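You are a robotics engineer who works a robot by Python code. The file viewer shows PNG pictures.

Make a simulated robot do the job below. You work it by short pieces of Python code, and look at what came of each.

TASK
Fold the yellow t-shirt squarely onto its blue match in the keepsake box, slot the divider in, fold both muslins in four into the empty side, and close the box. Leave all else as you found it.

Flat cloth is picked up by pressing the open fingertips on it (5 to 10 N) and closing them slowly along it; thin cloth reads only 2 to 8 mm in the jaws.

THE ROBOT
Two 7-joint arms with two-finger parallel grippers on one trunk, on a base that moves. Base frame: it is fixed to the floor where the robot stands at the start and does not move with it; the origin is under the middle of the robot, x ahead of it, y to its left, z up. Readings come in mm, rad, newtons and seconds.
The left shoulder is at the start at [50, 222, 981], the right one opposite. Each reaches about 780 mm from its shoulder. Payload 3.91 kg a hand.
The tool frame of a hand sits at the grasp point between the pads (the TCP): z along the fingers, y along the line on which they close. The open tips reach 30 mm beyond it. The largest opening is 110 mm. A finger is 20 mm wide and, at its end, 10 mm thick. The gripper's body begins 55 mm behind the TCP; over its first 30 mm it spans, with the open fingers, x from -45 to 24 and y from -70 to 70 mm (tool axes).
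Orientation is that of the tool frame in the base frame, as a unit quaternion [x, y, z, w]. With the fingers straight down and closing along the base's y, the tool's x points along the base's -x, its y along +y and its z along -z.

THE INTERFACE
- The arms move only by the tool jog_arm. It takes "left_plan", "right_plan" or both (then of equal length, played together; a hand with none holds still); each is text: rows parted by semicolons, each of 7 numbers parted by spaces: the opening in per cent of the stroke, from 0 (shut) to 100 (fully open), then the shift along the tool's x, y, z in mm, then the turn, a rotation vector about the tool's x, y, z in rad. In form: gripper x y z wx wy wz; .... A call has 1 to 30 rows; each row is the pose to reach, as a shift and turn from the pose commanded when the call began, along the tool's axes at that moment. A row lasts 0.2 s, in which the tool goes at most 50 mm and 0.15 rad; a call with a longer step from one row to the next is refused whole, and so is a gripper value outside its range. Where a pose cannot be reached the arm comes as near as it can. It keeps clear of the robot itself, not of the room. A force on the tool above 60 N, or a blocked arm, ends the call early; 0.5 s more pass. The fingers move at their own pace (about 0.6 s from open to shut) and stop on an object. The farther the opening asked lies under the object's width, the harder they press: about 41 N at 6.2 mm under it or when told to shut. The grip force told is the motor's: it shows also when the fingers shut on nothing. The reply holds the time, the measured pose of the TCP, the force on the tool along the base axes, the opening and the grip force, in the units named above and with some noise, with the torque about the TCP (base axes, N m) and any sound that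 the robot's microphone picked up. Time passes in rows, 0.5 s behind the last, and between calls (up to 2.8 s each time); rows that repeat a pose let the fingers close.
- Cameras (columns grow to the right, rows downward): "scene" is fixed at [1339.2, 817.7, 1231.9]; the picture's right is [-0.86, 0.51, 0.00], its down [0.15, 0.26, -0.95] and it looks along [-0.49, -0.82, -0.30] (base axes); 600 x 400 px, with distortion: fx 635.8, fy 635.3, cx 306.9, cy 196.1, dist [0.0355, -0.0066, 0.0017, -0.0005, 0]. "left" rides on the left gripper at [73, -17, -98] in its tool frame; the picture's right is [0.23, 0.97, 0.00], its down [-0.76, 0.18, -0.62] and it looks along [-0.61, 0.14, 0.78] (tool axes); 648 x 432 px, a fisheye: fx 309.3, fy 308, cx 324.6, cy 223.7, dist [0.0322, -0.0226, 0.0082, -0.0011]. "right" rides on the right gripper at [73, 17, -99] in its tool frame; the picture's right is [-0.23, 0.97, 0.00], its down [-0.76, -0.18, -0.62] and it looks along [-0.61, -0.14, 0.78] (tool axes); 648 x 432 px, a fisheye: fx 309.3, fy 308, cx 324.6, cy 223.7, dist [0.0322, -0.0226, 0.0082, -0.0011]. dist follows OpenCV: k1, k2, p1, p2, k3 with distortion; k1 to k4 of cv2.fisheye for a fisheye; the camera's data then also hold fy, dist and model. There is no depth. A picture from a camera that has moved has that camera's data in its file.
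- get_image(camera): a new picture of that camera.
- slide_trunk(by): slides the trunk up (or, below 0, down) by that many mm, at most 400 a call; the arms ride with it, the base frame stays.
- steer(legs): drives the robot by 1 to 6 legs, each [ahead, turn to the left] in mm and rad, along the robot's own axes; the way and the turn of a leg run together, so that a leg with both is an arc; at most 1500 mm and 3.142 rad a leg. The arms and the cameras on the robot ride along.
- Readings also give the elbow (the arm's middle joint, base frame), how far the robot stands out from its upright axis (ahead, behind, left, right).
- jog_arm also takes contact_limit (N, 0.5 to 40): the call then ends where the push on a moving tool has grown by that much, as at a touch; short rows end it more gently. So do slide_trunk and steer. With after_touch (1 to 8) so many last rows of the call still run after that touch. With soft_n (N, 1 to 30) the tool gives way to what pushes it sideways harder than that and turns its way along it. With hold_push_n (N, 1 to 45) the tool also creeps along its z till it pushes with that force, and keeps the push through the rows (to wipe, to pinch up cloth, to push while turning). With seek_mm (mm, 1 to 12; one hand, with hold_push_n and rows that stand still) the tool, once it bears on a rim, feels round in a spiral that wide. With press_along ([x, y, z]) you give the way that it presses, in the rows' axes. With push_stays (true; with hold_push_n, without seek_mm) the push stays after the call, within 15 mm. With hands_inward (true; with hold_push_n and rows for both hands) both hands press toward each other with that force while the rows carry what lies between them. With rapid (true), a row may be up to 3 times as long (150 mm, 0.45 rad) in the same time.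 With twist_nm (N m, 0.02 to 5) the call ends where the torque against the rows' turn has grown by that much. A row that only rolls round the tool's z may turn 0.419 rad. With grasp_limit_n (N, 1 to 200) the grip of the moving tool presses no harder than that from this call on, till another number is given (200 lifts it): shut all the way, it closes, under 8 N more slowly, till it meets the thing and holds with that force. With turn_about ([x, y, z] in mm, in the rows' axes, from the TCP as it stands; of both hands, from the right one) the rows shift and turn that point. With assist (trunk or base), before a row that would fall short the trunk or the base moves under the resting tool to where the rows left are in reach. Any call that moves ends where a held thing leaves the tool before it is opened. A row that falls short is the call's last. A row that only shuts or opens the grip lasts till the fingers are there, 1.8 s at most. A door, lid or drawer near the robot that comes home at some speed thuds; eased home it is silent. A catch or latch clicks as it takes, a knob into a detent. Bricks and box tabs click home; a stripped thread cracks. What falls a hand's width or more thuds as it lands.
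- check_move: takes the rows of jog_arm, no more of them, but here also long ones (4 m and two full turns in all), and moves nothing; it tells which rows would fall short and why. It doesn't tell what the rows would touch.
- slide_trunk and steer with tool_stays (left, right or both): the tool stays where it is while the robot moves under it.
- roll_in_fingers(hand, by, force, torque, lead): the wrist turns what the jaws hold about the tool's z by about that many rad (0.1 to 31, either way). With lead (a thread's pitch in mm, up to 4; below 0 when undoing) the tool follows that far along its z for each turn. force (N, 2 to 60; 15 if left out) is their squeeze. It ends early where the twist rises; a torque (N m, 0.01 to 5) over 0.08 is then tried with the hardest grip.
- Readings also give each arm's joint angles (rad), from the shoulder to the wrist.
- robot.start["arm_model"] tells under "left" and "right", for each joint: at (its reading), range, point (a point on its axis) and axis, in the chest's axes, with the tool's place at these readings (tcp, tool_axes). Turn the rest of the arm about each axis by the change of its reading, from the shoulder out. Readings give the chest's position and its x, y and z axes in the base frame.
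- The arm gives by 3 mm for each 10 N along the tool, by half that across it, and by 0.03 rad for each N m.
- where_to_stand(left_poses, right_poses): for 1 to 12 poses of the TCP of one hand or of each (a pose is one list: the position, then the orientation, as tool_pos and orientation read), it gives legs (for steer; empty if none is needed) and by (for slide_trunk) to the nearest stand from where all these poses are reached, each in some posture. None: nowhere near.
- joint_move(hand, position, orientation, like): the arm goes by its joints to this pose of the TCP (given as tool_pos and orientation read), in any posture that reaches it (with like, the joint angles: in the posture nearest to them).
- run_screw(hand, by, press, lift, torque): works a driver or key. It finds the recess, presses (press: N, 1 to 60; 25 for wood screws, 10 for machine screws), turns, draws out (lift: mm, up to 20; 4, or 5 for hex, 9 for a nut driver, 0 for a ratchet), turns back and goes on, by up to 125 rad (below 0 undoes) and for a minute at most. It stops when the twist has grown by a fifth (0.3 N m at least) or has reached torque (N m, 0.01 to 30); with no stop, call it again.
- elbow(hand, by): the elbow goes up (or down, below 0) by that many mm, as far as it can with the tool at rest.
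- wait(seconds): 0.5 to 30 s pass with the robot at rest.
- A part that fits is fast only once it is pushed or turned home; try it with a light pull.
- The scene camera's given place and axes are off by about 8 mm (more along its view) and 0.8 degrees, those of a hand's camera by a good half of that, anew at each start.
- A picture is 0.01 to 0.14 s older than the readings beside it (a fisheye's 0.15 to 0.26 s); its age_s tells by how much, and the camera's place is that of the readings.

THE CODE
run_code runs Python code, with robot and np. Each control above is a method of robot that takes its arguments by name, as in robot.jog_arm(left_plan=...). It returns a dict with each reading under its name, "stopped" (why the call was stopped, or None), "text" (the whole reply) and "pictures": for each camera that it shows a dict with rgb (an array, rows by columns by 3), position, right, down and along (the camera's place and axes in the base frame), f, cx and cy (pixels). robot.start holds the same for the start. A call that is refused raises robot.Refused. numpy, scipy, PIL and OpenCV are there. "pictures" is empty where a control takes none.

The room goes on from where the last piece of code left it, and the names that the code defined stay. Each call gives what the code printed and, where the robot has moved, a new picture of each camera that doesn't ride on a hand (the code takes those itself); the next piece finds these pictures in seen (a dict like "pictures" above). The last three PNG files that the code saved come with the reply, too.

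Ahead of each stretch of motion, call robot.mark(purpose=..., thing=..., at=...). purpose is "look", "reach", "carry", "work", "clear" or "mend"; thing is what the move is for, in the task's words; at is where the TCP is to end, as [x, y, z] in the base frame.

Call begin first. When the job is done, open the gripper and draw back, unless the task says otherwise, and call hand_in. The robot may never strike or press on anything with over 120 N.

Request:
begin()

```text
The code runs in /workdir/runs/start0.
time_s: 0.0
left_tool_pos: [476.5, 139.7, 1013.9]
left_orientation: [0.0, 1.0, 0.0, 0.0]
left_wrist_force: [0.0, 0.0, 0.0]
left_wrist_torque: [0.0, 0.0, 0.0]
left_grip_width: 109.9
left_grip_force: 0.0
left_joint angles: [2.26, 0.442, -1.915, 1.312, -0.974, 1.714, -2.337]
left_elbow: [268.0, 333.0, 1151.0]
right_tool_pos: [265.8, -497.0, 950.8]
right_orientation: [-0.001, 1.0, -0.001, 0.0]
right_wrist_force: [0.0, 0.0, 0.0]
right_wrist_torque: [0.0, 0.0, 0.0]
right_grip_width: 109.9
right_grip_force: 0.1
right_joint angles: [2.143, -0.108, 1.511, 1.852, 0.991, 1.524, 1.393]
right_elbow: [300.0, -210.0, 1143.0]
trunk travel left (down, up): [-223.0, 260.0]
robot x, y, heading: [-1.8, 3.6, -0.001]
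stands out: [520.0, 290.0, 400.0, 570.0]
chest position: [-0.0, 0.0, 980.5]
chest axes: [[1.0, 0.0, 0.0], [0.0, 1.0, 0.0], [0.0, 0.0, 1.0]]
at 0 s; pictures: scene
```

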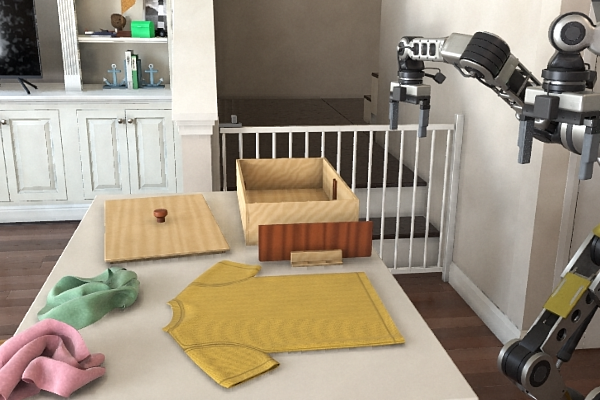

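```python
from PIL import Image
import cv2, json
print(robot.start.keys())
for k,v in robot.start.items():
    if k not in('pictures','text'): print(k,v)
P={}
for c in ['scene','left','right']:
    r=robot.get_image(camera=c)
    p=r['pictures'][c]; P[c]=p
    print({k:v for k,v in p.items() if k!='rgb'})
    im=Image.fromarray(p['rgb']); im.resize((im.width*2,im.height*2),Image.LANCZOS).save(f'{c}0.png')
```

```text
dict_keys(['stopped', 'text', 'time_s', 'left_tool_pos', 'left_orientation', 'left_wrist_force', 'left_wrist_torque', 'left_grip_width', 'left_grip_force', 'left_joint angles', 'left_elbow', 'right_tool_pos', 'right_orientation', 'right_wrist_force', 'right_wrist_torque', 'right_grip_width', 'right_grip_force', 'right_joint angles', 'right_elbow', 'trunk travel left (down, up)', 'robot x, y, heading', 'stands out', 'chest position', 'chest axes', 'pictures', 'arm_model'])
stopped None
time_s 0.0
left_tool_pos [476.5, 139.7, 1013.9]
left_orientation [0.0, 1.0, 0.0, 0.0]
left_wrist_force [0.0, 0.0, 0.0]
left_wrist_torque [0.0, 0.0, 0.0]
left_grip_width 109.9
left_grip_force 0.0
left_joint angles [2.26, 0.442, -1.915, 1.312, -0.974, 1.714, -2.337]
left_elbow [268.0, 333.0, 1151.0]
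right_tool_pos [265.8, -497.0, 950.8]
right_orientation [-0.001, 1.0, -0.001, 0.0]
right_wrist_force [0.0, 0.0, 0.0]
right_wrist_torque [0.0, 0.0, 0.0]
right_grip_width 109.9
right_grip_force 0.1
right_joint angles [2.143, -0.108, 1.511, 1.852, 0.991, 1.524, 1.393]
right_elbow [300.0, -210.0, 1143.0]
trunk travel left (down, up) [-223.0, 260.0]
robot x, y, heading [-1.8, 3.6, -0.001]
stands out [520.0, 290.0, 400.0, 570.0]
chest position [-0.0, 0.0, 980.5]
chest axes [[1.0, 0.0, 0.0], [0.0, 1.0, 0.0], [0.0, 0.0, 1.0]]
arm_model {'left': {'at': [2.25985, 0.44227, -1.91375, 1.31231, -0.97407, 1.71444, -2.3363], 'range': [[-1.15192, 2.96706], [-0.40143, 2.56563], [-2.56563, 2.56563], [0.03491, 2.51327], [-2.86234, 2.86234], [-2.00713, 2.00713], [-3.00197, 3.00197]], 'point': [[50.0, 157.8, 0.0], [50.0, 222.2, 0.0], [112.3, 260.5, 51.3], [268.1, 332.6, 170.9], [342.1, 279.5, 195.3], [476.4, 139.7, 223.4], [476.4, 139.7, 168.4]], 'axis': [[0.0, -1.0, 0.0], [-0.6358, 0.0, 0.7719], [-0.6976, -0.428, -0.5746], [0.4876, 0.3039, -0.8184], [-0.6858, 0.7135, -0.1436], [0.7209, 0.693, 0.0003], [-0.0005, 0.0002, 1.0]], 'slides': [False, False, False, False, False, False, False], 'tcp': [476.5, 139.7, 33.4], 'tool_axes': [[-1.0, -0.0001, -0.0005], [-0.0001, 1.0, -0.0002], [0.0005, -0.0002, -1.0]]}, 'right': {'at': [2.14292, -0.10769, 1.51111, 1.85145, 0.99205, 1.52455, 1.39295], 'range': [[-1.15192, 2.96706], [-0.40143, 2.56563], [-2.56563, 2.56563], [0.03491, 2.51327], [-2.86234, 2.86234], [-2.00713, 2.00713], [-3.00197, 3.00197]], 'point': [[50.0, -157.8, 0.0], [50.0, -222.2, 0.0], [124.6, -212.6, 48.1], [299.9, -210.1, 162.3], [300.1, -304.2, 169.1], [265.7, -496.8, 160.3], [265.7, -496.8, 105.3]], 'axis': [[0.0, -1.0, 0.0], [0.5414, 0.0, -0.8408], [0.8359, 0.1075, 0.5382], [0.5458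, -0.0593, -0.8358], [-0.1758, -0.9834, -0.045], [0.9844, -0.176, 0.0009], [0.0007, -0.0013, -1.0]], 'slides': [False, False, False, False, False, False, False], 'tcp': [265.8, -497.0, -29.7], 'tool_axes': [[-1.0, -0.0009, -0.0006], [-0.0009, 1.0, -0.0013], [0.0007, -0.0013, -1.0]]}}
{'position': array([1339.2,  817.7, 1231.9]), 'right': array([-0.859,  0.512,  0.   ]), 'down': array([ 0.1548,  0.2596, -0.9532]), 'along': array([-0.4881, -0.8188, -0.3022]), 'f': 635.8, 'cx': 306.9, 'cy': 196.1, 'fy': 635.3, 'dist': array([ 0.0355, -0.0066,  0.0017, -0.0005,  0.    ]), 'model': 'radial', 'age_s': 0.066}
{'position': array([ 404. ,  122.8, 1112.4]), 'right': array([-0.2271,  0.9738,  0.0015]), 'down': array([0.7613, 0.1764, 0.624 ]), 'along': array([ 0.6074,  0.1429, -0.7815]), 'f': 309.3, 'cx': 324.6, 'cy': 223.7, 'fy': 308.0, 'dist': array([ 0.0322, -0.0226,  0.0082, -0.0011]), 'model': 'fisheye', 'age_s': 0.248}
{'position': array([ 192.6, -480. , 1049. ]), 'right': array([2.268e-01, 9.739e-01, 8.000e-04]), 'down': array([ 0.7613, -0.1777,  0.6237]), 'along': array([ 0.6075, -0.1408, -0.7817]), 'f': 309.3, 'cx': 324.6, 'cy': 223.7, 'fy': 308.0, 'dist': array([ 0.0322, -0.0226,  0.0082, -0.0011]), 'model': 'fisheye', 'age_s': 0.182}
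at 0 s; pictures: scene0.png, left0.png, right0.png
```

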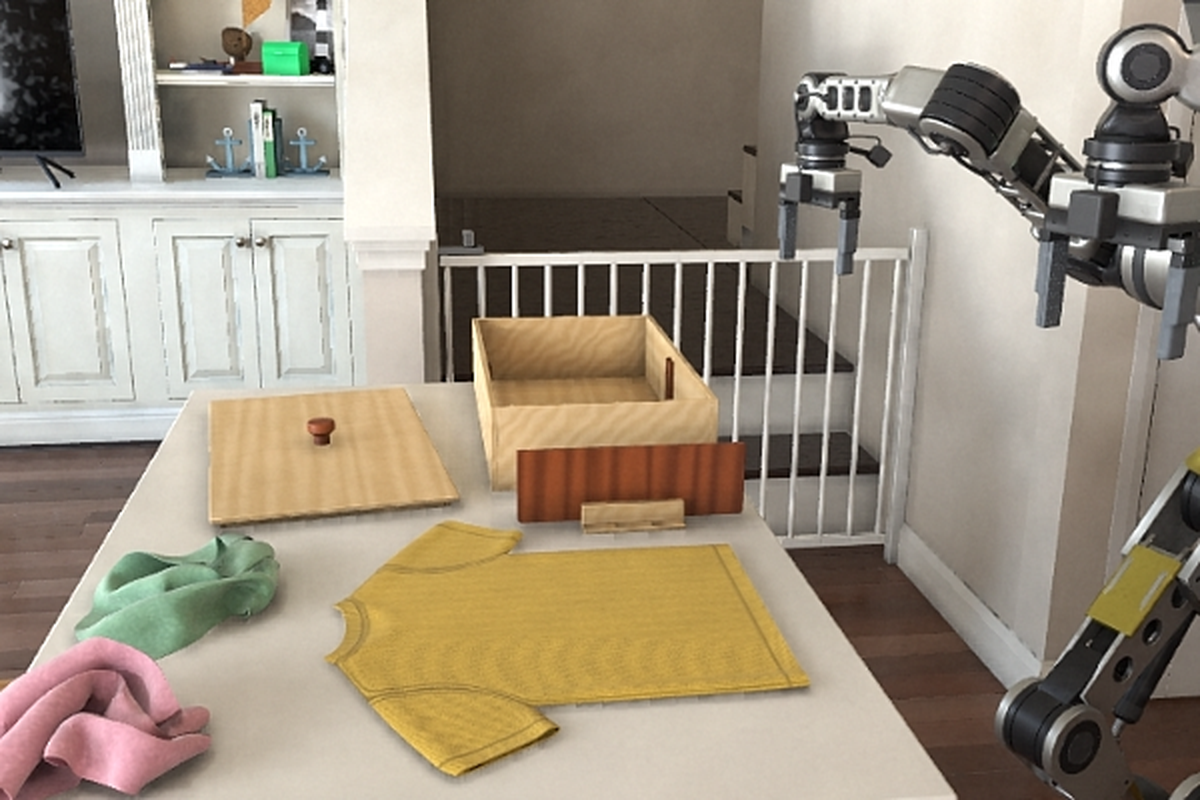

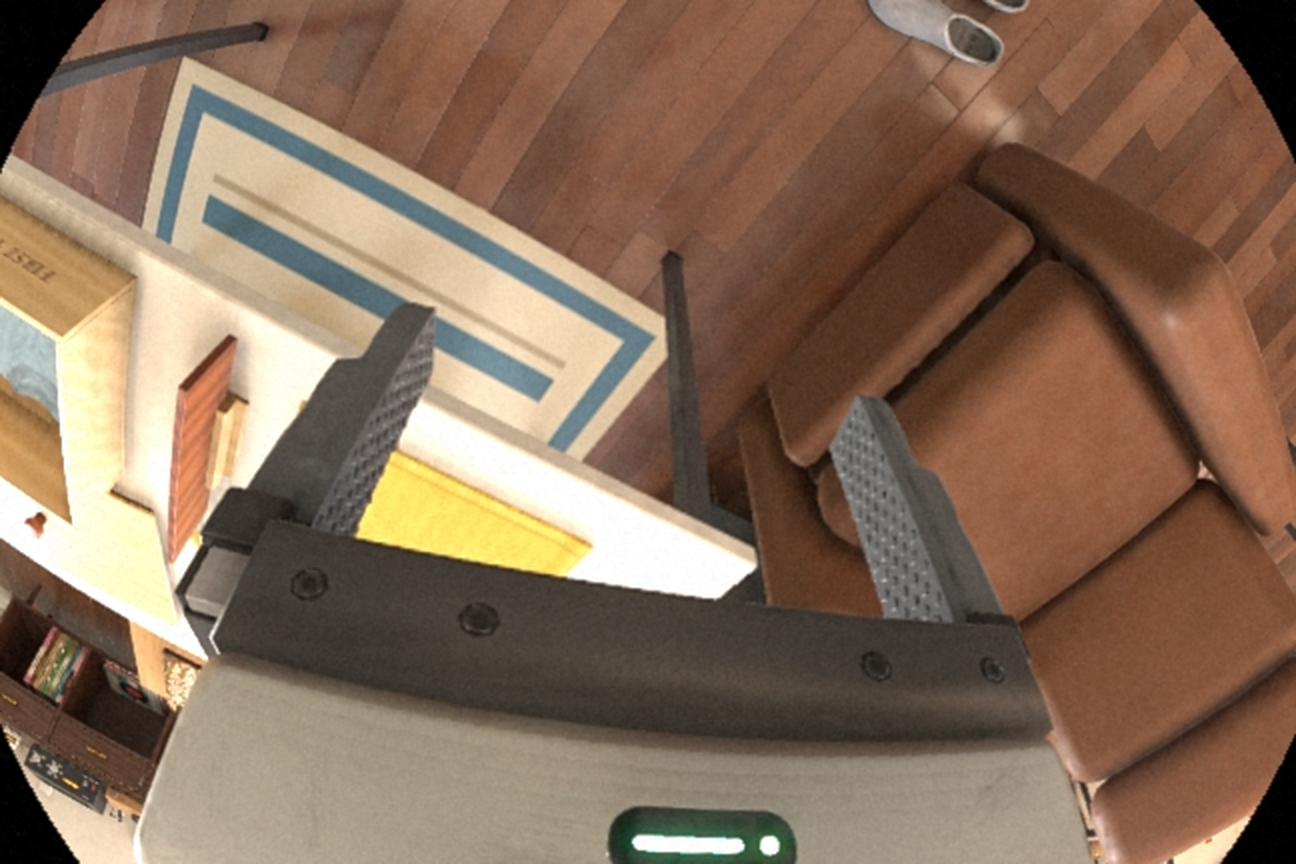

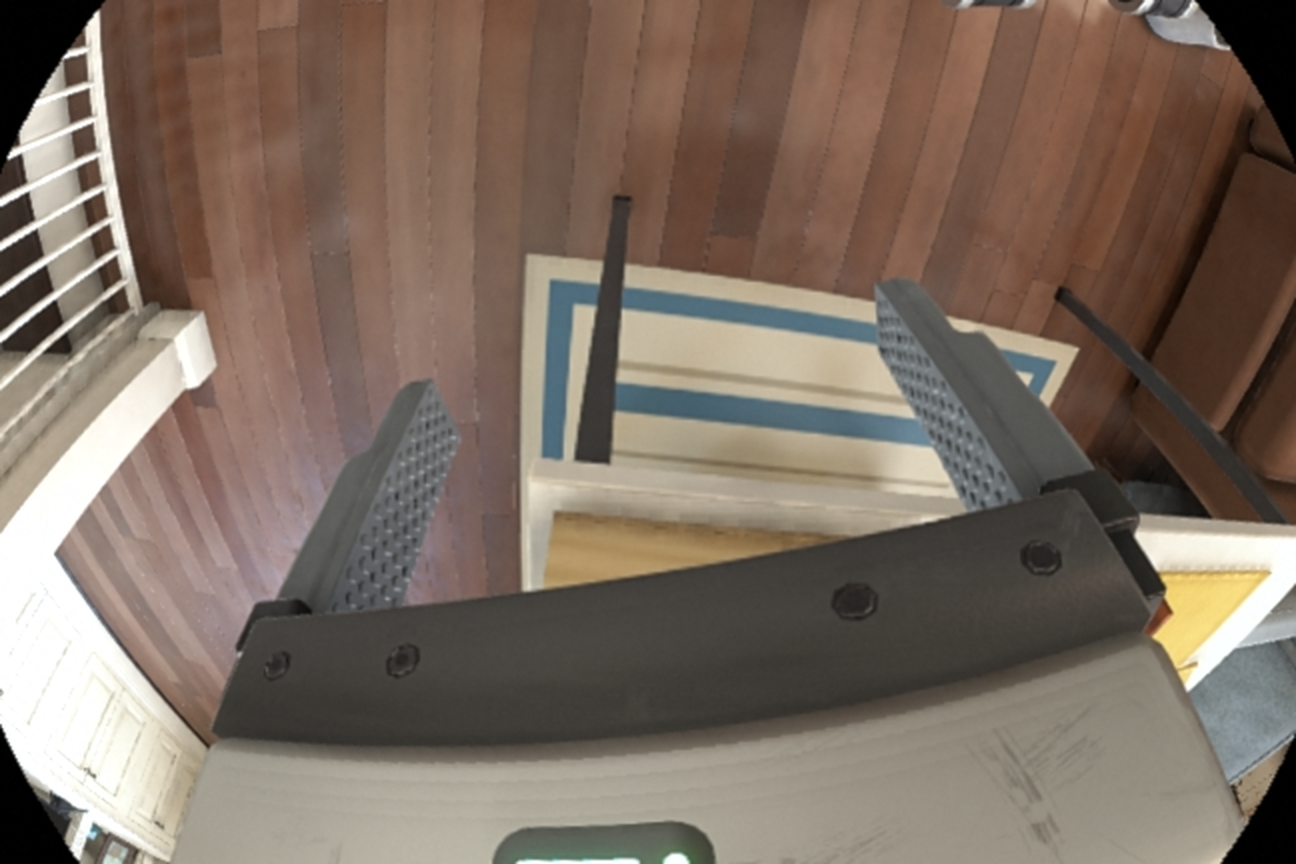

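```python
from scipy.spatial.transform import Rotation as Rot
def camR(p): 
    return np.stack([p['right'],p['down'],p['along']],1)
def rays(p,uv):
    uv=np.array(uv,float).reshape(-1,1,2)
    K=np.array([[p['f'],0,p['cx']],[0,p['fy'],p['cy']],[0,0,1.]])
    if p['model']=='fisheye':
        d=np.stack([(uv[:,0,0]-p['cx'])/p['f'],(uv[:,0,1]-p['cy'])/p['fy']],1)
        td=np.linalg.norm(d,axis=1); th=td.copy(); k=p['dist']
        for _ in range(30):
            th=td/(1+k[0]*th**2+k[1]*th**4+k[2]*th**6+k[3]*th**8)
        v=np.c_[d/np.maximum(td,1e-9)[:,None]*np.sin(th)[:,None],np.cos(th)]
    else:
        n=cv2.undistortPoints(uv,K,np.array(p['dist'])).reshape(-1,2)
        v=np.c_[n,np.ones(len(n))]; v/=np.linalg.norm(v,axis=1)[:,None]
    return v@camR(p).T
def proj(p,X):
    X=np.array(X,float).reshape(-1,3)
    c=(X-p['position'])@camR(p)
    if p['model']=='fisheye':
        r=np.linalg.norm(c[:,:2],axis=1); th=np.arctan2(r,c[:,2]); k=p['dist']
        td=th*(1+k[0]*th**2+k[1]*th**4+k[2]*th**6+k[3]*th**8)
        d=c[:,:2]/np.maximum(r,1e-9)[:,None]*td[:,None]
    else:
        x=c[:,0]/c[:,2]; y=c[:,1]/c[:,2]; k1,k2,p1,p2,k3=p['dist']; r2=x*x+y*y
        s=1+k1*r2+k2*r2**2+k3*r2**3
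        d=np.stack([x*s+2*p1*x*y+p2*(r2+2*x*x),y*s+p1*(r2+2*y*y)+2*p2*x*y],1)
    return np.stack([d[:,0]*p['f']+p['cx'],d[:,1]*p['fy']+p['cy']],1)
def onz(p,uv,z):
    v=rays(p,uv); t=(z-p['position'][2])/v[:,2]
    return p['position']+v*t[:,None]
def tri(*obs):
    A=np.zeros((3,3)); b=np.zeros(3); L=[]
    for p,uv in obs:
        v=rays(p,uv)[0]; M=np.eye(3)-np.outer(v,v); A+=M; b+=M@p['position']; L.append((M,p['position']))
    X=np.linalg.solve(A,b)
    return X.round(1),[round(float(np.linalg.norm(M@(X-o))),1) for M,o in L]
def crop(p,box,s,name):
    im=Image.fromarray(p['rgb']).crop(box); im=im.resize((im.width*s,im.height*s),Image.BICUBIC); im.save(name)
def h(u,v,s=2): return ((u+.5)/s-.5,(v+.5)/s-.5)
np.set_printoptions(suppress=True,precision=1,linewidth=160)
S,L,R=P['scene'],P['left'],P['right']
print('hem left',tri((S,h(809,685)),(L,h(593,546))))
print('hem left R',tri((S,h(809,685)),(L,h(593,546)),(R,h(1270,572))))
print('divider top near',tri((S,h(745,442)),(L,h(179,389))))
print('divider bot near',tri((S,h(742,513)),(L,h(235,337))))
print('box top corner near-left',tri((S,h(718,400)),(L,h(60,340))))
crop(S,(220,140,400,280),6,'a.png')
crop(L,(0,60,220,330),4,'b.png')
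```

```text
hem left (array([796.7, 172.6, 748.1]), [9.1, 9.1])
hem left R (array([795. , 174.9, 751.2]), [8.7, 10.6, 5.1])
divider top near (array([ 637.3, -126.4,  823.1]), [14.3, 14.3])
divider bot near (array([ 640.6, -125.3,  748.7]), [14.4, 14.4])
box top corner near-left (array([ 603.5, -218.7,  836.7]), [15.4, 15.4])
at 0 s; pictures: a.png, b.png
```

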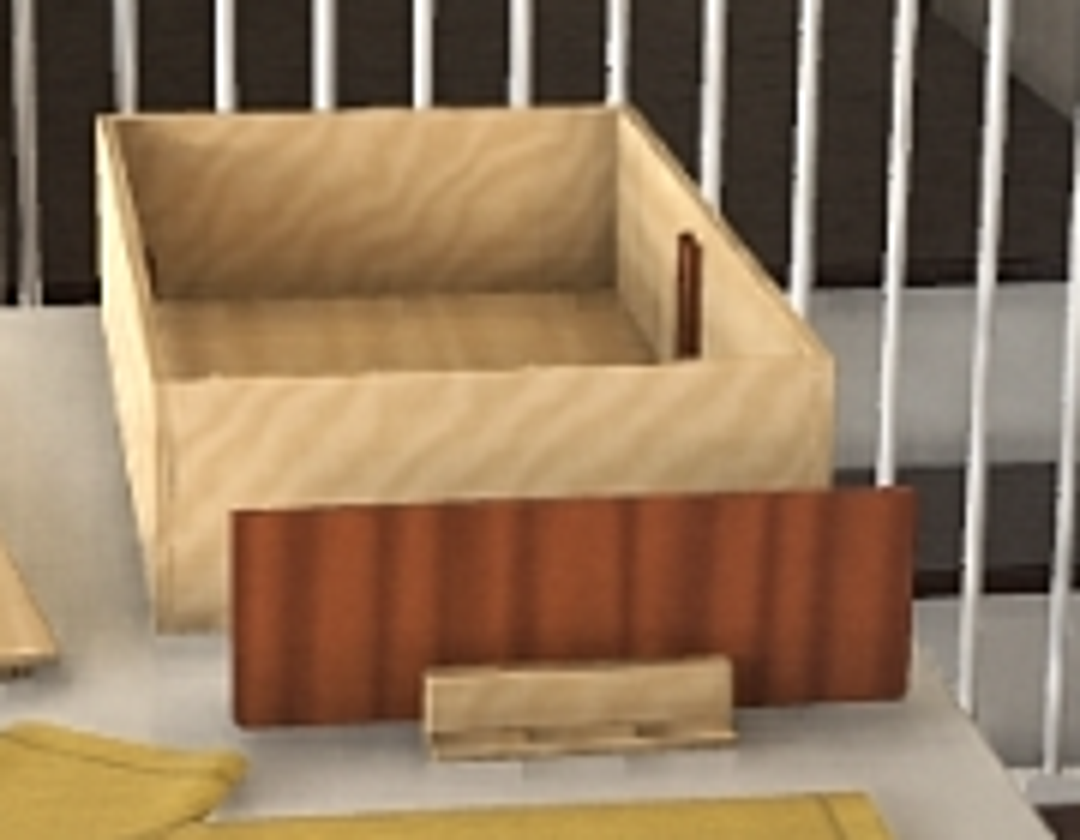

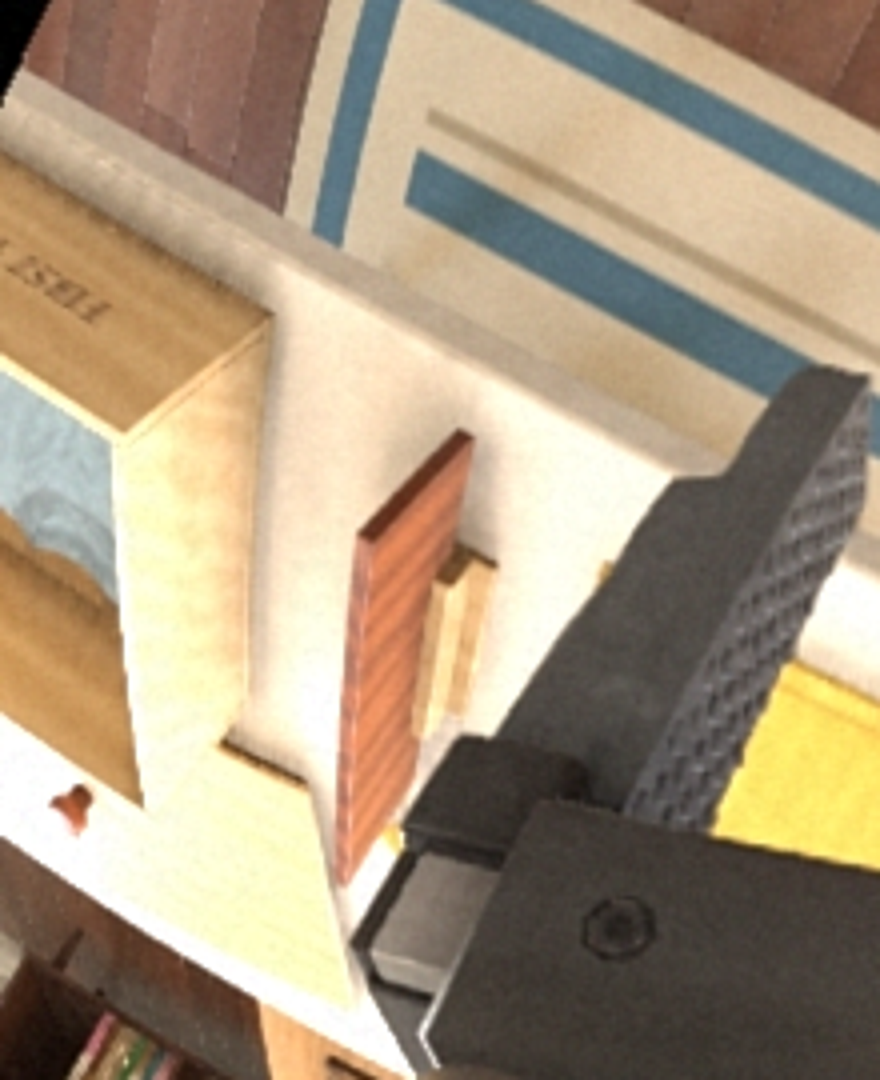

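```python
from PIL import ImageDraw
def ortho(p,z,x0,x1,y0,y1,s=1.0,name=None,grid=50,T=None):
    # top view: image up = +x, image left = +y ; T optional (origin, angle)
    xs=np.arange(x1,x0,-1/s); ys=np.arange(y1,y0,-1/s)
    X,Y=np.meshgrid(xs,ys,indexing='ij')
    W=np.stack([X.ravel(),Y.ravel(),np.full(X.size,z)],1)
    if T is not None: W=T(W)
    uv=proj(p,W).astype(np.float32)
    back=((W-p['position'])@p['along'])<=(0 if p['model']!='fisheye' else -1e9)
    uv[back]=-10
    im=cv2.remap(p['rgb'],uv[:,0].reshape(X.shape),uv[:,1].reshape(X.shape),cv2.INTER_CUBIC)
    im=Image.fromarray(im)
    if grid:
        d=ImageDraw.Draw(im,'RGBA')
        for x in np.arange(np.ceil(x0/grid)*grid,x1,grid):
            d.line([(0,(x1-x)*s),(im.width,(x1-x)*s)],fill=(0,0,255,50)); d.text((2,(x1-x)*s),str(int(x)),fill=(255,0,0,255))
        for y in np.arange(np.ceil(y0/grid)*grid,y1,grid):
            d.line([((y1-y)*s,0),((y1-y)*s,im.height)],fill=(0,0,255,50)); d.text(((y1-y)*s+2,2),str(int(y)),fill=(255,0,0,255))
    if name: im.save(name)
    return im
ortho(S,748,300,1500,-1000,500,0.8,'a.png',100)
ortho(L,748,300,1500,-1000,500,0.8,'b.png',100)
ortho(R,748,300,1500,-1000,500,0.8,'c.png',100)
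```

```text
at 0 s; pictures: a.png, b.png, c.png
```

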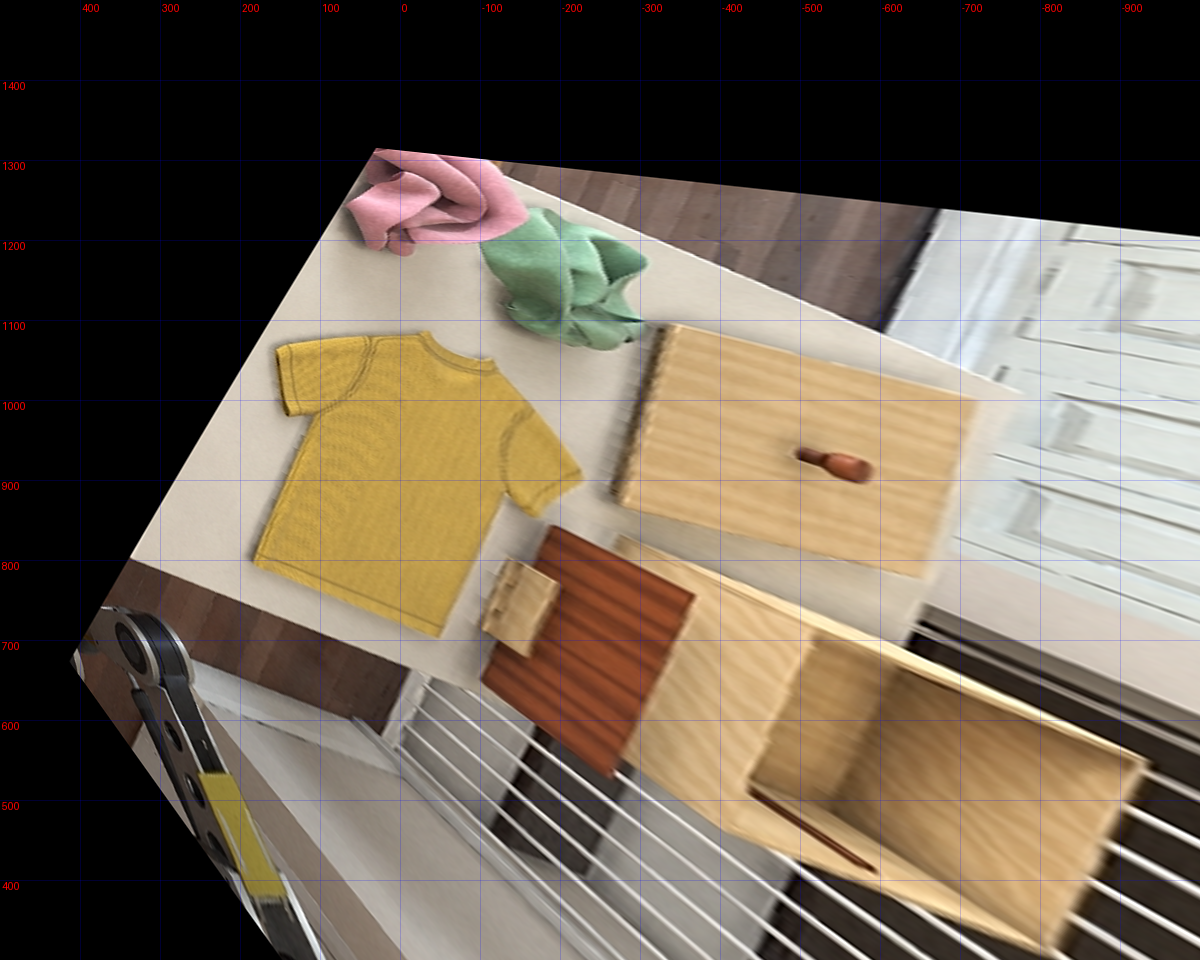

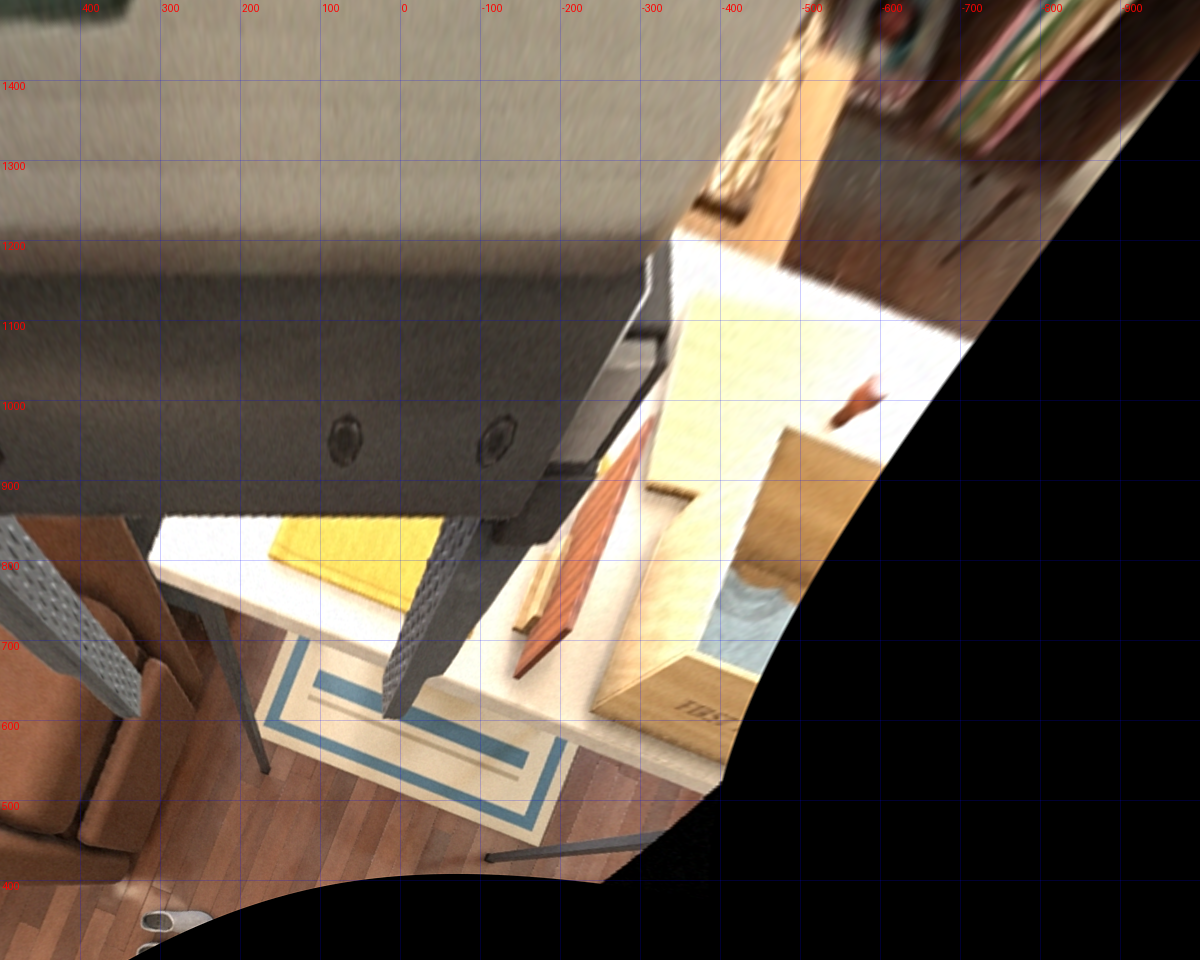

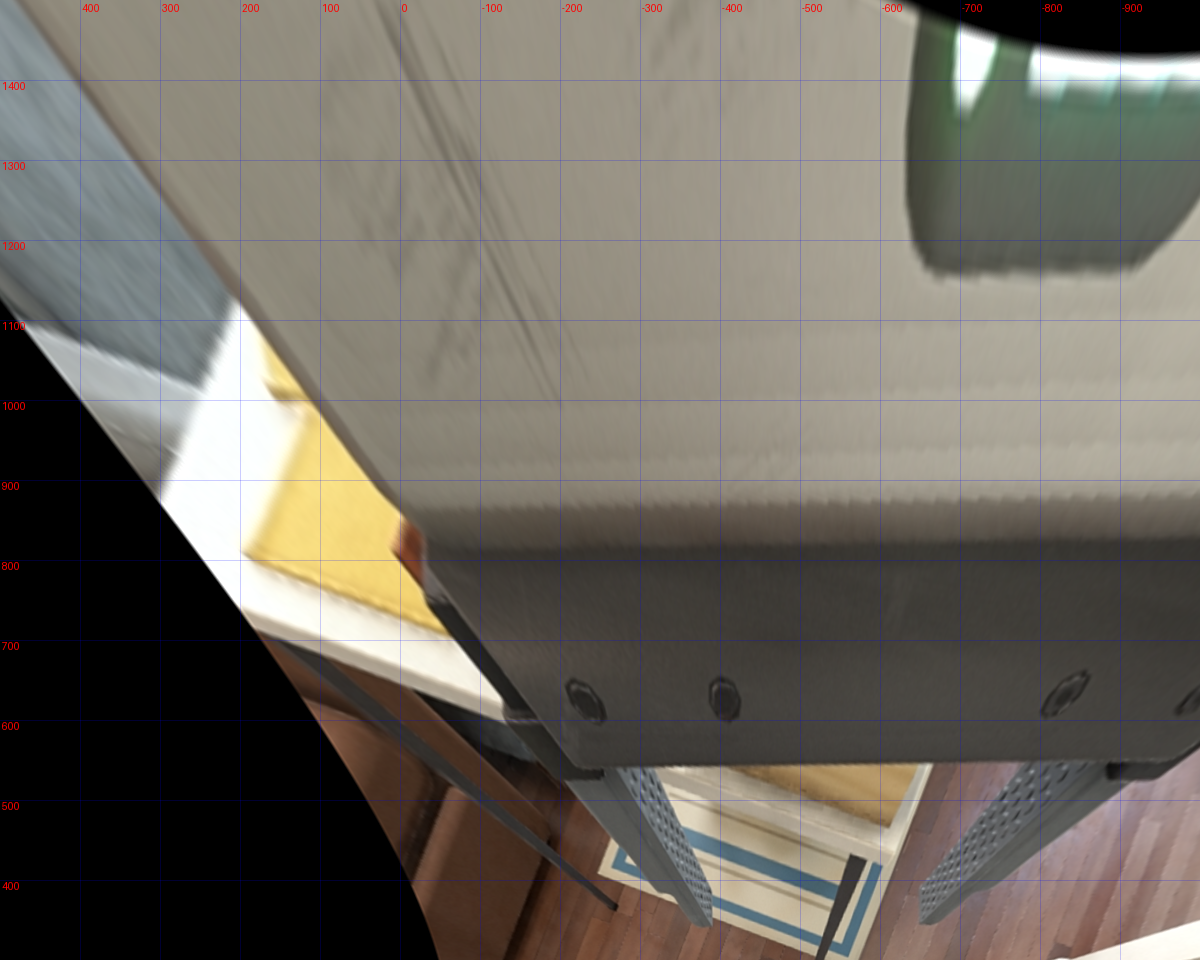

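```python
print('edge S',onz(S,[h(958,799),h(760,512)],748))
print('edge L',onz(L,[h(755,548),h(430,390),h(150,222),h(15,155)],748))
print('edge R',onz(R,[h(534,460),h(900,493),h(1280,525)],748))
print('back edge S',onz(S,[h(190,392),h(30,668)],748))
print('feet L',onz(L,[h(672,255),h(265,30)],0))
print('feet R',onz(R,[h(622,198),h(1060,293)],0))
print('slippers',onz(L,[h(990,50),h(880,5)],20), 'sofa',onz(L,[h(990,150),h(1220,260)],600),onz(L,[h(960,185),h(775,385)],420))
for uv in [h(995,720),h(1060,745),h(1100,610),h(1190,470)]:
    v=rays(S,uv)[0]
    print([ (S['position']+v*(y-S['position'][1])/v[1]).round() for y in (0,80)])
ortho(L,0,-500,1500,-1000,1500,0.45,'b.png',200)
ortho(R,0,-500,1500,-1500,1000,0.45,'c.png',200)
```

```text
edge S [[803.3 338.4 748. ]
 [632.4 -91.6 748. ]]
edge L [[ 776.9  305.9  748. ]
 [ 670.6   21.2  748. ]
 [ 563.7 -212.5  748. ]
 [ 508.7 -373.6  748. ]]
edge R [[ 419.4 -608.5  748. ]
 [ 505.9 -372.8  748. ]
 [ 700.7  141.8  748. ]]
back edge S [[1013.7 -769.8  748. ]
 [1277.9 -134.3  748. ]]
feet L [[ 803.6  261.     0. ]
 [ 474.4 -578.2    0. ]]
feet R [[ 464.1 -590.8    0. ]
 [ 798.1  258.8    0. ]]
slippers [[238.4 702.7  20. ]
 [246.5 480.5  20. ]] sofa [[409.5 430.1 600. ]
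 [386.4 788.5 600. ]] [[466.8 518.  420. ]
 [798.3 388.8 420. ]]
[array([379.,   0., 488.]), array([473.,  80., 560.])]
[array([270.,   0., 421.]), array([374.,  80., 501.])]
[array([229.,   0., 578.]), array([338.,  80., 642.])]
[array([104.,   0., 719.]), array([225.,  80., 769.])]
at 0 s; pictures: b.png, c.png
```

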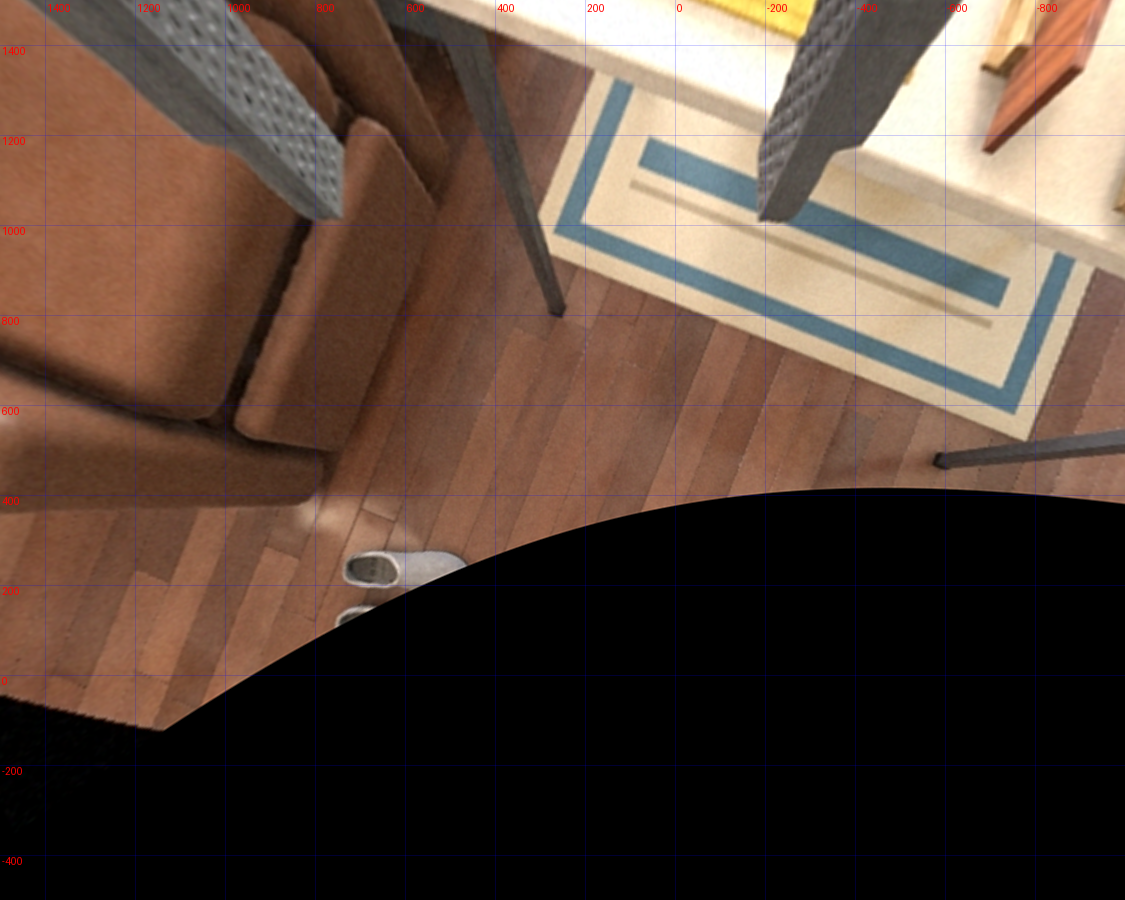

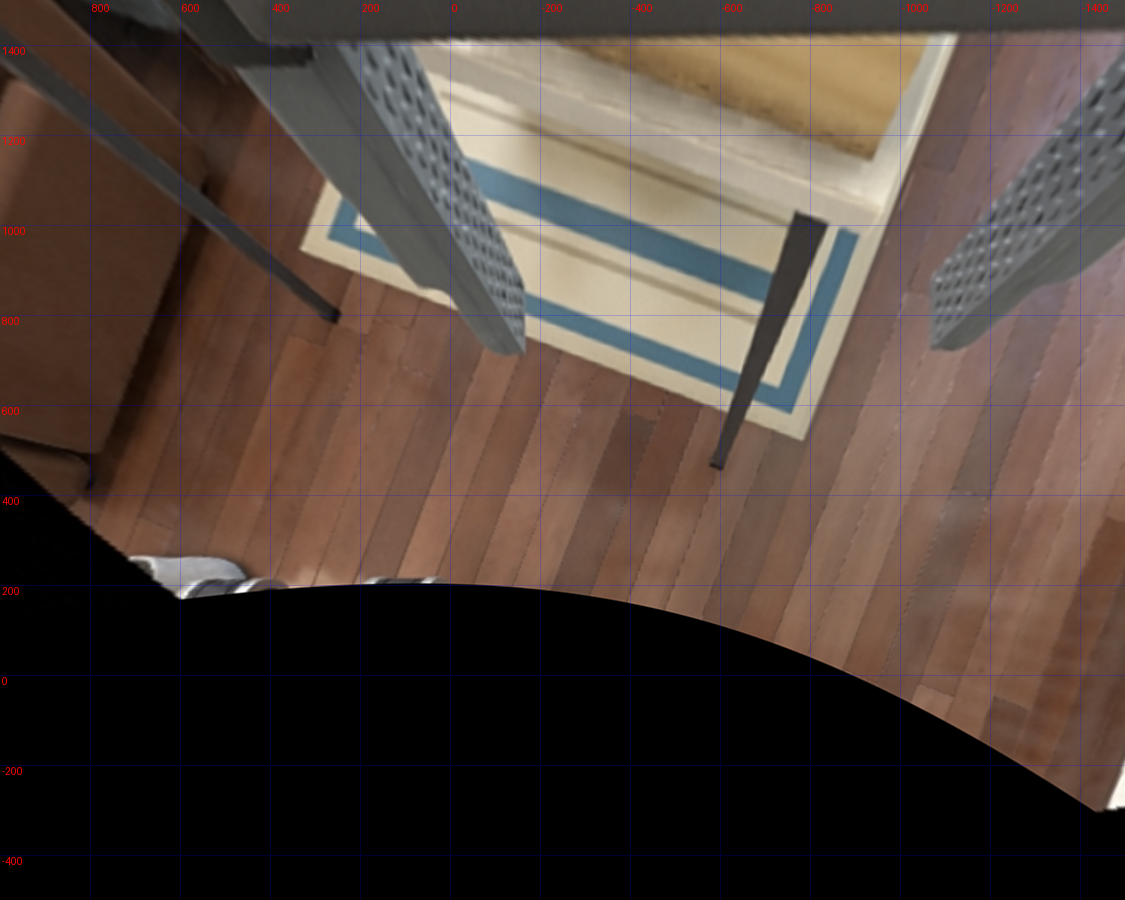

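```python
TH=-0.374
RT=Rot.from_euler('z',TH).as_matrix()
def W(p): return np.array(p,float)@RT.T      # table frame -> base frame
def Tb(p): return np.array(p,float)@RT       # base frame -> table frame
R0=np.diag([-1.,1,-1])
def ori(yaw=0,pitch=0,roll=0):
    # tool axes in the table frame: down, then fingers leaned forward(+u) by pitch, to the left by roll; yaw about own axis
    return Rot.from_euler('x',roll).as_matrix()@Rot.from_euler('y',-pitch).as_matrix()@Rot.from_euler('z',yaw).as_matrix()@R0
def pose7(p,Rm): return list(W(p))+list(Rot.from_matrix(RT@Rm).as_quat())
def stand_of(legs,x=0,y=0,t=0):
    for a,b in legs:
        if abs(b)<1e-6: x+=a*np.cos(t); y+=a*np.sin(t)
        else: x+=a/b*(np.sin(t+b)-np.sin(t)); y-=a/b*(np.cos(t+b)-np.cos(t))
        t+=b
    return Tb([x,y,0])[:2].round(),round(t-TH,3)
for lp,rp in [([[1000,450,785]],[[1000,200,785]]),([[1100,450,785]],[[1100,100,785]]),([[1150,400,785]],[[1150,0,785]])]:
    try:
        r=robot.where_to_stand(left_poses=[pose7(p,ori()) for p in lp],right_poses=[pose7(p,ori()) for p in rp])
        print(r['text'], {k:v for k,v in r.items() if k not in('text','pictures')})
        if r.get('legs'): print(stand_of(r['legs']))
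    except Exception as e: print(e)
crop(S,(470,0,600,400),3,'a.png')
```

```text
legs: [[525.0, 0.0], [0.0, -0.262]]
by: -100.0 {'stopped': None, 'legs': [[525.0, 0.0], [0.0, -0.262]], 'by': -100.0}
(array([489., 192.]), 0.112)
legs: None
by: None {'stopped': None, 'legs': None, 'by': None}
legs: None
by: None {'stopped': None, 'legs': None, 'by': None}
at 0 s; pictures: scene, a.png
```

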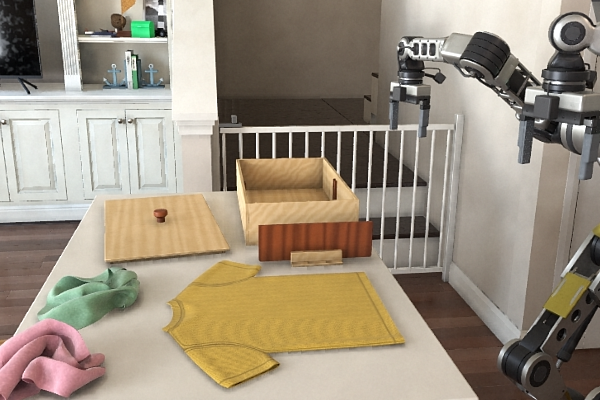

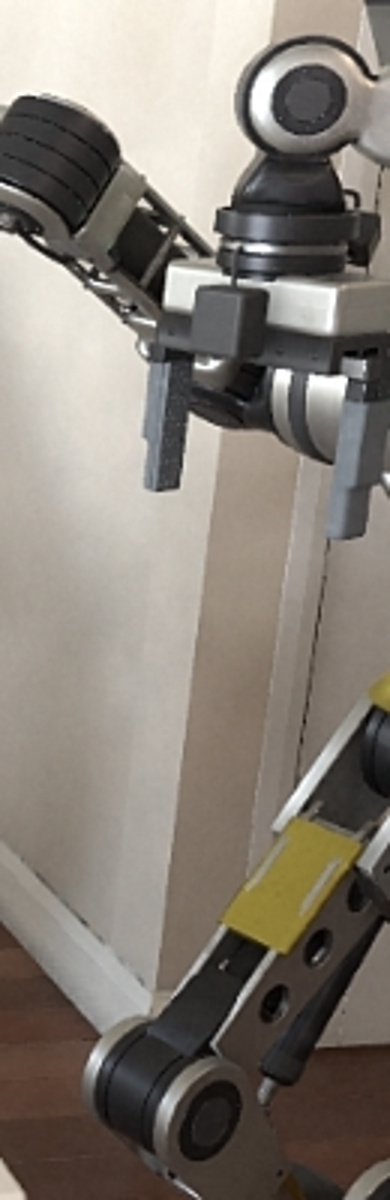

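```python
from scipy.optimize import least_squares
AM=robot.start['arm_model']
def rotm(a,t):
    a=np.asarray(a); K=np.array([[0,-a[2],a[1]],[a[2],0,-a[0]],[-a[1],a[0],0]]); return np.eye(3)+np.sin(t)*K+(1-np.cos(t))*K@K
AX={s:[np.array(a)/np.linalg.norm(a) for a in AM[s]['axis']] for s in AM}
PT={s:np.array(AM[s]['point']) for s in AM}
def fk(s,q,full=False):
    m=AM[s]; Rm=np.eye(3); t=np.zeros(3); pts=[]; axs=[]
    for i in range(7):
        pts.append(Rm@PT[s][i]+t); axs.append(Rm@AX[s][i])
        Ri=rotm(AX[s][i],q[i]-m['at'][i]); ti=PT[s][i]-Ri@PT[s][i]
        t=Rm@ti+t; Rm=Rm@Ri
    p=Rm@np.array(m['tcp'])+t; Rt=Rm@np.array(m['tool_axes']).T
    return (p,Rt,np.array(pts),np.array(axs)) if full else (p,Rt)
def ik(s,p,Rt,q0,iters=60):
    q=np.array(q0,float); rg=np.array(AM[s]['range']); lo=rg[:,0]+.03; hi=rg[:,1]-.03
    for _ in range(iters):
        pp,RR,pts,axs=fk(s,q,True)
        e=np.r_[(p-pp)/300,Rot.from_matrix(Rt@RR.T).as_rotvec()]
        if np.linalg.norm(e)<1e-3: break
        J=np.vstack([np.cross(axs,pp-pts).T/300,axs.T])
        act=np.ones(7,bool)
        for _2 in range(3):
            Ja=J*act; dq=Ja.T@np.linalg.solve(Ja@Ja.T+2e-3*np.eye(6),e)
            bad=((q<=lo+1e-6)&(dq<0))|((q>=hi-1e-6)&(dq>0))
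            if not bad.any(): break
            act&=~bad
        n=np.abs(dq).max(); dq*=min(1,.3/max(n,1e-9)); q=np.clip(q+dq,lo,hi)
    pp,RR=fk(s,q)
    return q,np.linalg.norm(p-pp),np.linalg.norm(Rot.from_matrix(Rt@RR.T).as_rotvec())
np.set_printoptions(precision=2)
for s in AM:
    p,Rt,pts,axs=fk(s,np.zeros(7),True); print(s,p,Rt,pts,axs,sep='\n')
for uu in [1020,1050,1070,1090]:
    r=robot.where_to_stand(left_poses=[pose7([uu,400,785],ori())],right_poses=[pose7([uu,0,785],ori())])
    print(uu,r['legs'],r['by'],stand_of(r['legs']) if r['legs'] else None)
for uu in [1100,1150,1200,1230]:
    r=robot.where_to_stand(left_poses=[pose7([uu,400,785],ori(pitch=.7))],right_poses=[pose7([uu,0,785],ori(pitch=.7))])
    print(uu,r['legs'],r['by'],stand_of(r['legs']) if r['legs'] else None)
```

```text
left
[  50.06  222.37 -775.62]
[[-1.  0. -0.]
 [ 0.  1. -0.]
 [ 0. -0. -1.]]
[[  50.    157.8     0.  ]
 [  50.    222.2     0.  ]
 [  49.98  222.27  -89.33]
 [  70.    222.27 -297.6 ]
 [  49.97  222.29 -389.74]
 [  50.    222.33 -585.62]
 [  50.03  222.34 -640.62]]
[[ 0. -1.  0.]
 [ 1.  0. -0.]
 [ 0. -0.  1.]
 [-0. -1.  0.]
 [-0.  0.  1.]
 [-0. -1.  0.]
 [ 0.  0.  1.]]
right
[  50.04 -222.25 -775.59]
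[[-1.  0. -0.]
 [ 0.  1.  0.]
 [ 0.  0. -1.]]
[[  50.   -157.8     0.  ]
 [  50.   -222.2     0.  ]
 [  50.05 -222.2   -89.28]
 [  70.07 -222.27 -297.55]
 [  50.03 -222.27 -389.74]
 [  49.99 -222.28 -585.59]
 [  50.04 -222.23 -640.59]]
[[ 0. -1.  0.]
 [-1.  0.  0.]
 [-0.  0. -1.]
 [-0. -1. -0.]
 [-0.  0. -1.]
 [-0. -1. -0.]
 [-0.  0. -1.]]
1020 [[525.0, 0.0], [0.0, -0.262]] -100.0 (array([489., 192.]), 0.112)
1050 [[0.0, -0.141], [530.3, 0.0], [0.0, -0.382]] -100.0 (array([516., 122.]), -0.149)
1070 [[0.0, -0.141], [530.3, 0.0], [0.0, -0.382]] -100.0 (array([516., 122.]), -0.149)
1090 None None None
1100 [[525.0, 0.0], [0.0, -0.262]] -100.0 (array([489., 192.]), 0.112)
1150 [[525.0, 0.0], [0.0, -0.262]] -100.0 (array([489., 192.]), 0.112)
1200 [[0.0, -0.141], [530.3, 0.0], [0.0, -0.382]] -100.0 (array([516., 122.]), -0.149)
1230 None None None
at 0 s; pictures: scene
```

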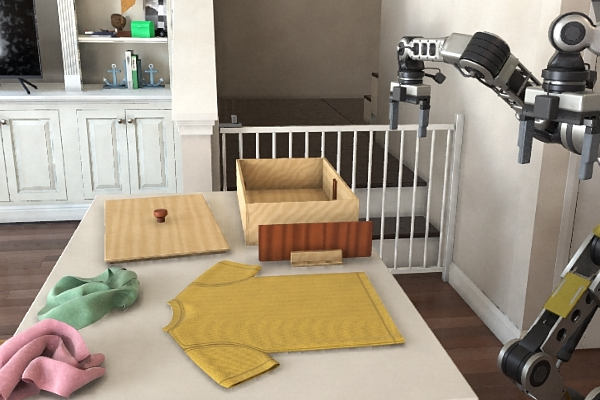

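```python
from scipy.optimize import fsolve
def mk(a,l2): return [[110,a],[l2,0],[130,TH-a]]
def endp(legs,x=0,y=0,t=0):
    for a,b in legs:
        if abs(b)<1e-6: x+=a*np.cos(t); y+=a*np.sin(t)
        else: x+=a/b*(np.sin(t+b)-np.sin(t)); y-=a/b*(np.cos(t+b)-np.cos(t))
        t+=b
    return np.array([x,y,t])
tg=W([420,240,0])
sol=fsolve(lambda z:endp(mk(*z))[:2]-tg[:2],[.2,260]); legs=[[float(a),float(b)] for a,b in mk(*sol)]; print(legs)
robot.mark(purpose='reach',thing='yellow t-shirt',at=[float(x) for x in W([896,380,1014])])
r=robot.steer(legs=legs); print(r['text'])
ST=r
PICS=[dict(P)]
def snap(cams=('left','right','scene'),save=True):
    global ST
    d={}
    for c in cams:
        r=robot.get_image(camera=c); d[c]=r['pictures'][c]
        if save and c!='scene':
            im=Image.fromarray(d[c]['rgb']).rotate(180); im.resize((im.width*2,im.height*2),Image.LANCZOS).save(f'{c}.png')
    PICS.append(d); print('pics',len(PICS)-1)
    return d
def hr(u,v): return (647-((u+.5)/2-.5),431-((v+.5)/2-.5))   # coords in the 2x, turned picture -> raw
D=snap()
```

```text
[[110.0, 0.25627841235496235], [250.3892893290892, 0.0], [130.0, -0.6302784123549623]]
time_s: 4.8
left_tool_pos: [970.3, 33.6, 1014.0]
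left_orientation: [0.181, 0.984, 0.0, 0.0]
left_wrist_force: [1.3, -0.7, 0.1]
left_wrist_torque: [0.09, 0.19, -0.05]
left_grip_width: 109.9
left_grip_force: 0.1
left_joint angles: [2.258, 0.443, -1.911, 1.312, -0.976, 1.716, -2.337]
left_elbow: [844.0, 288.0, 1151.0]
right_tool_pos: [546.8, -487.2, 950.9]
right_orientation: [0.18, 0.984, -0.001, 0.0]
right_wrist_force: [-1.1, -1.0, 0.1]
right_wrist_torque: [-0.1, -0.26, 0.21]
right_grip_width: 109.9
right_grip_force: 0.1
right_joint angles: [2.142, -0.106, 1.51, 1.85, 0.993, 1.525, 1.393]
right_elbow: [681.0, -231.0, 1143.0]
trunk travel left (down, up): [-223.0, 260.0]
robot x, y, heading: [473.7, 74.4, -0.366]
stands out: [520.0, 290.0, 400.0, 570.0]
chest position: [475.0, 72.2, 980.5]
chest axes: [[0.9346, -0.3556, 0.0], [0.3556, 0.9346, -0.0001], [0.0, 0.0001, 1.0]]
pics 1
at 5 s; pictures: scene, left.png, right.png
```

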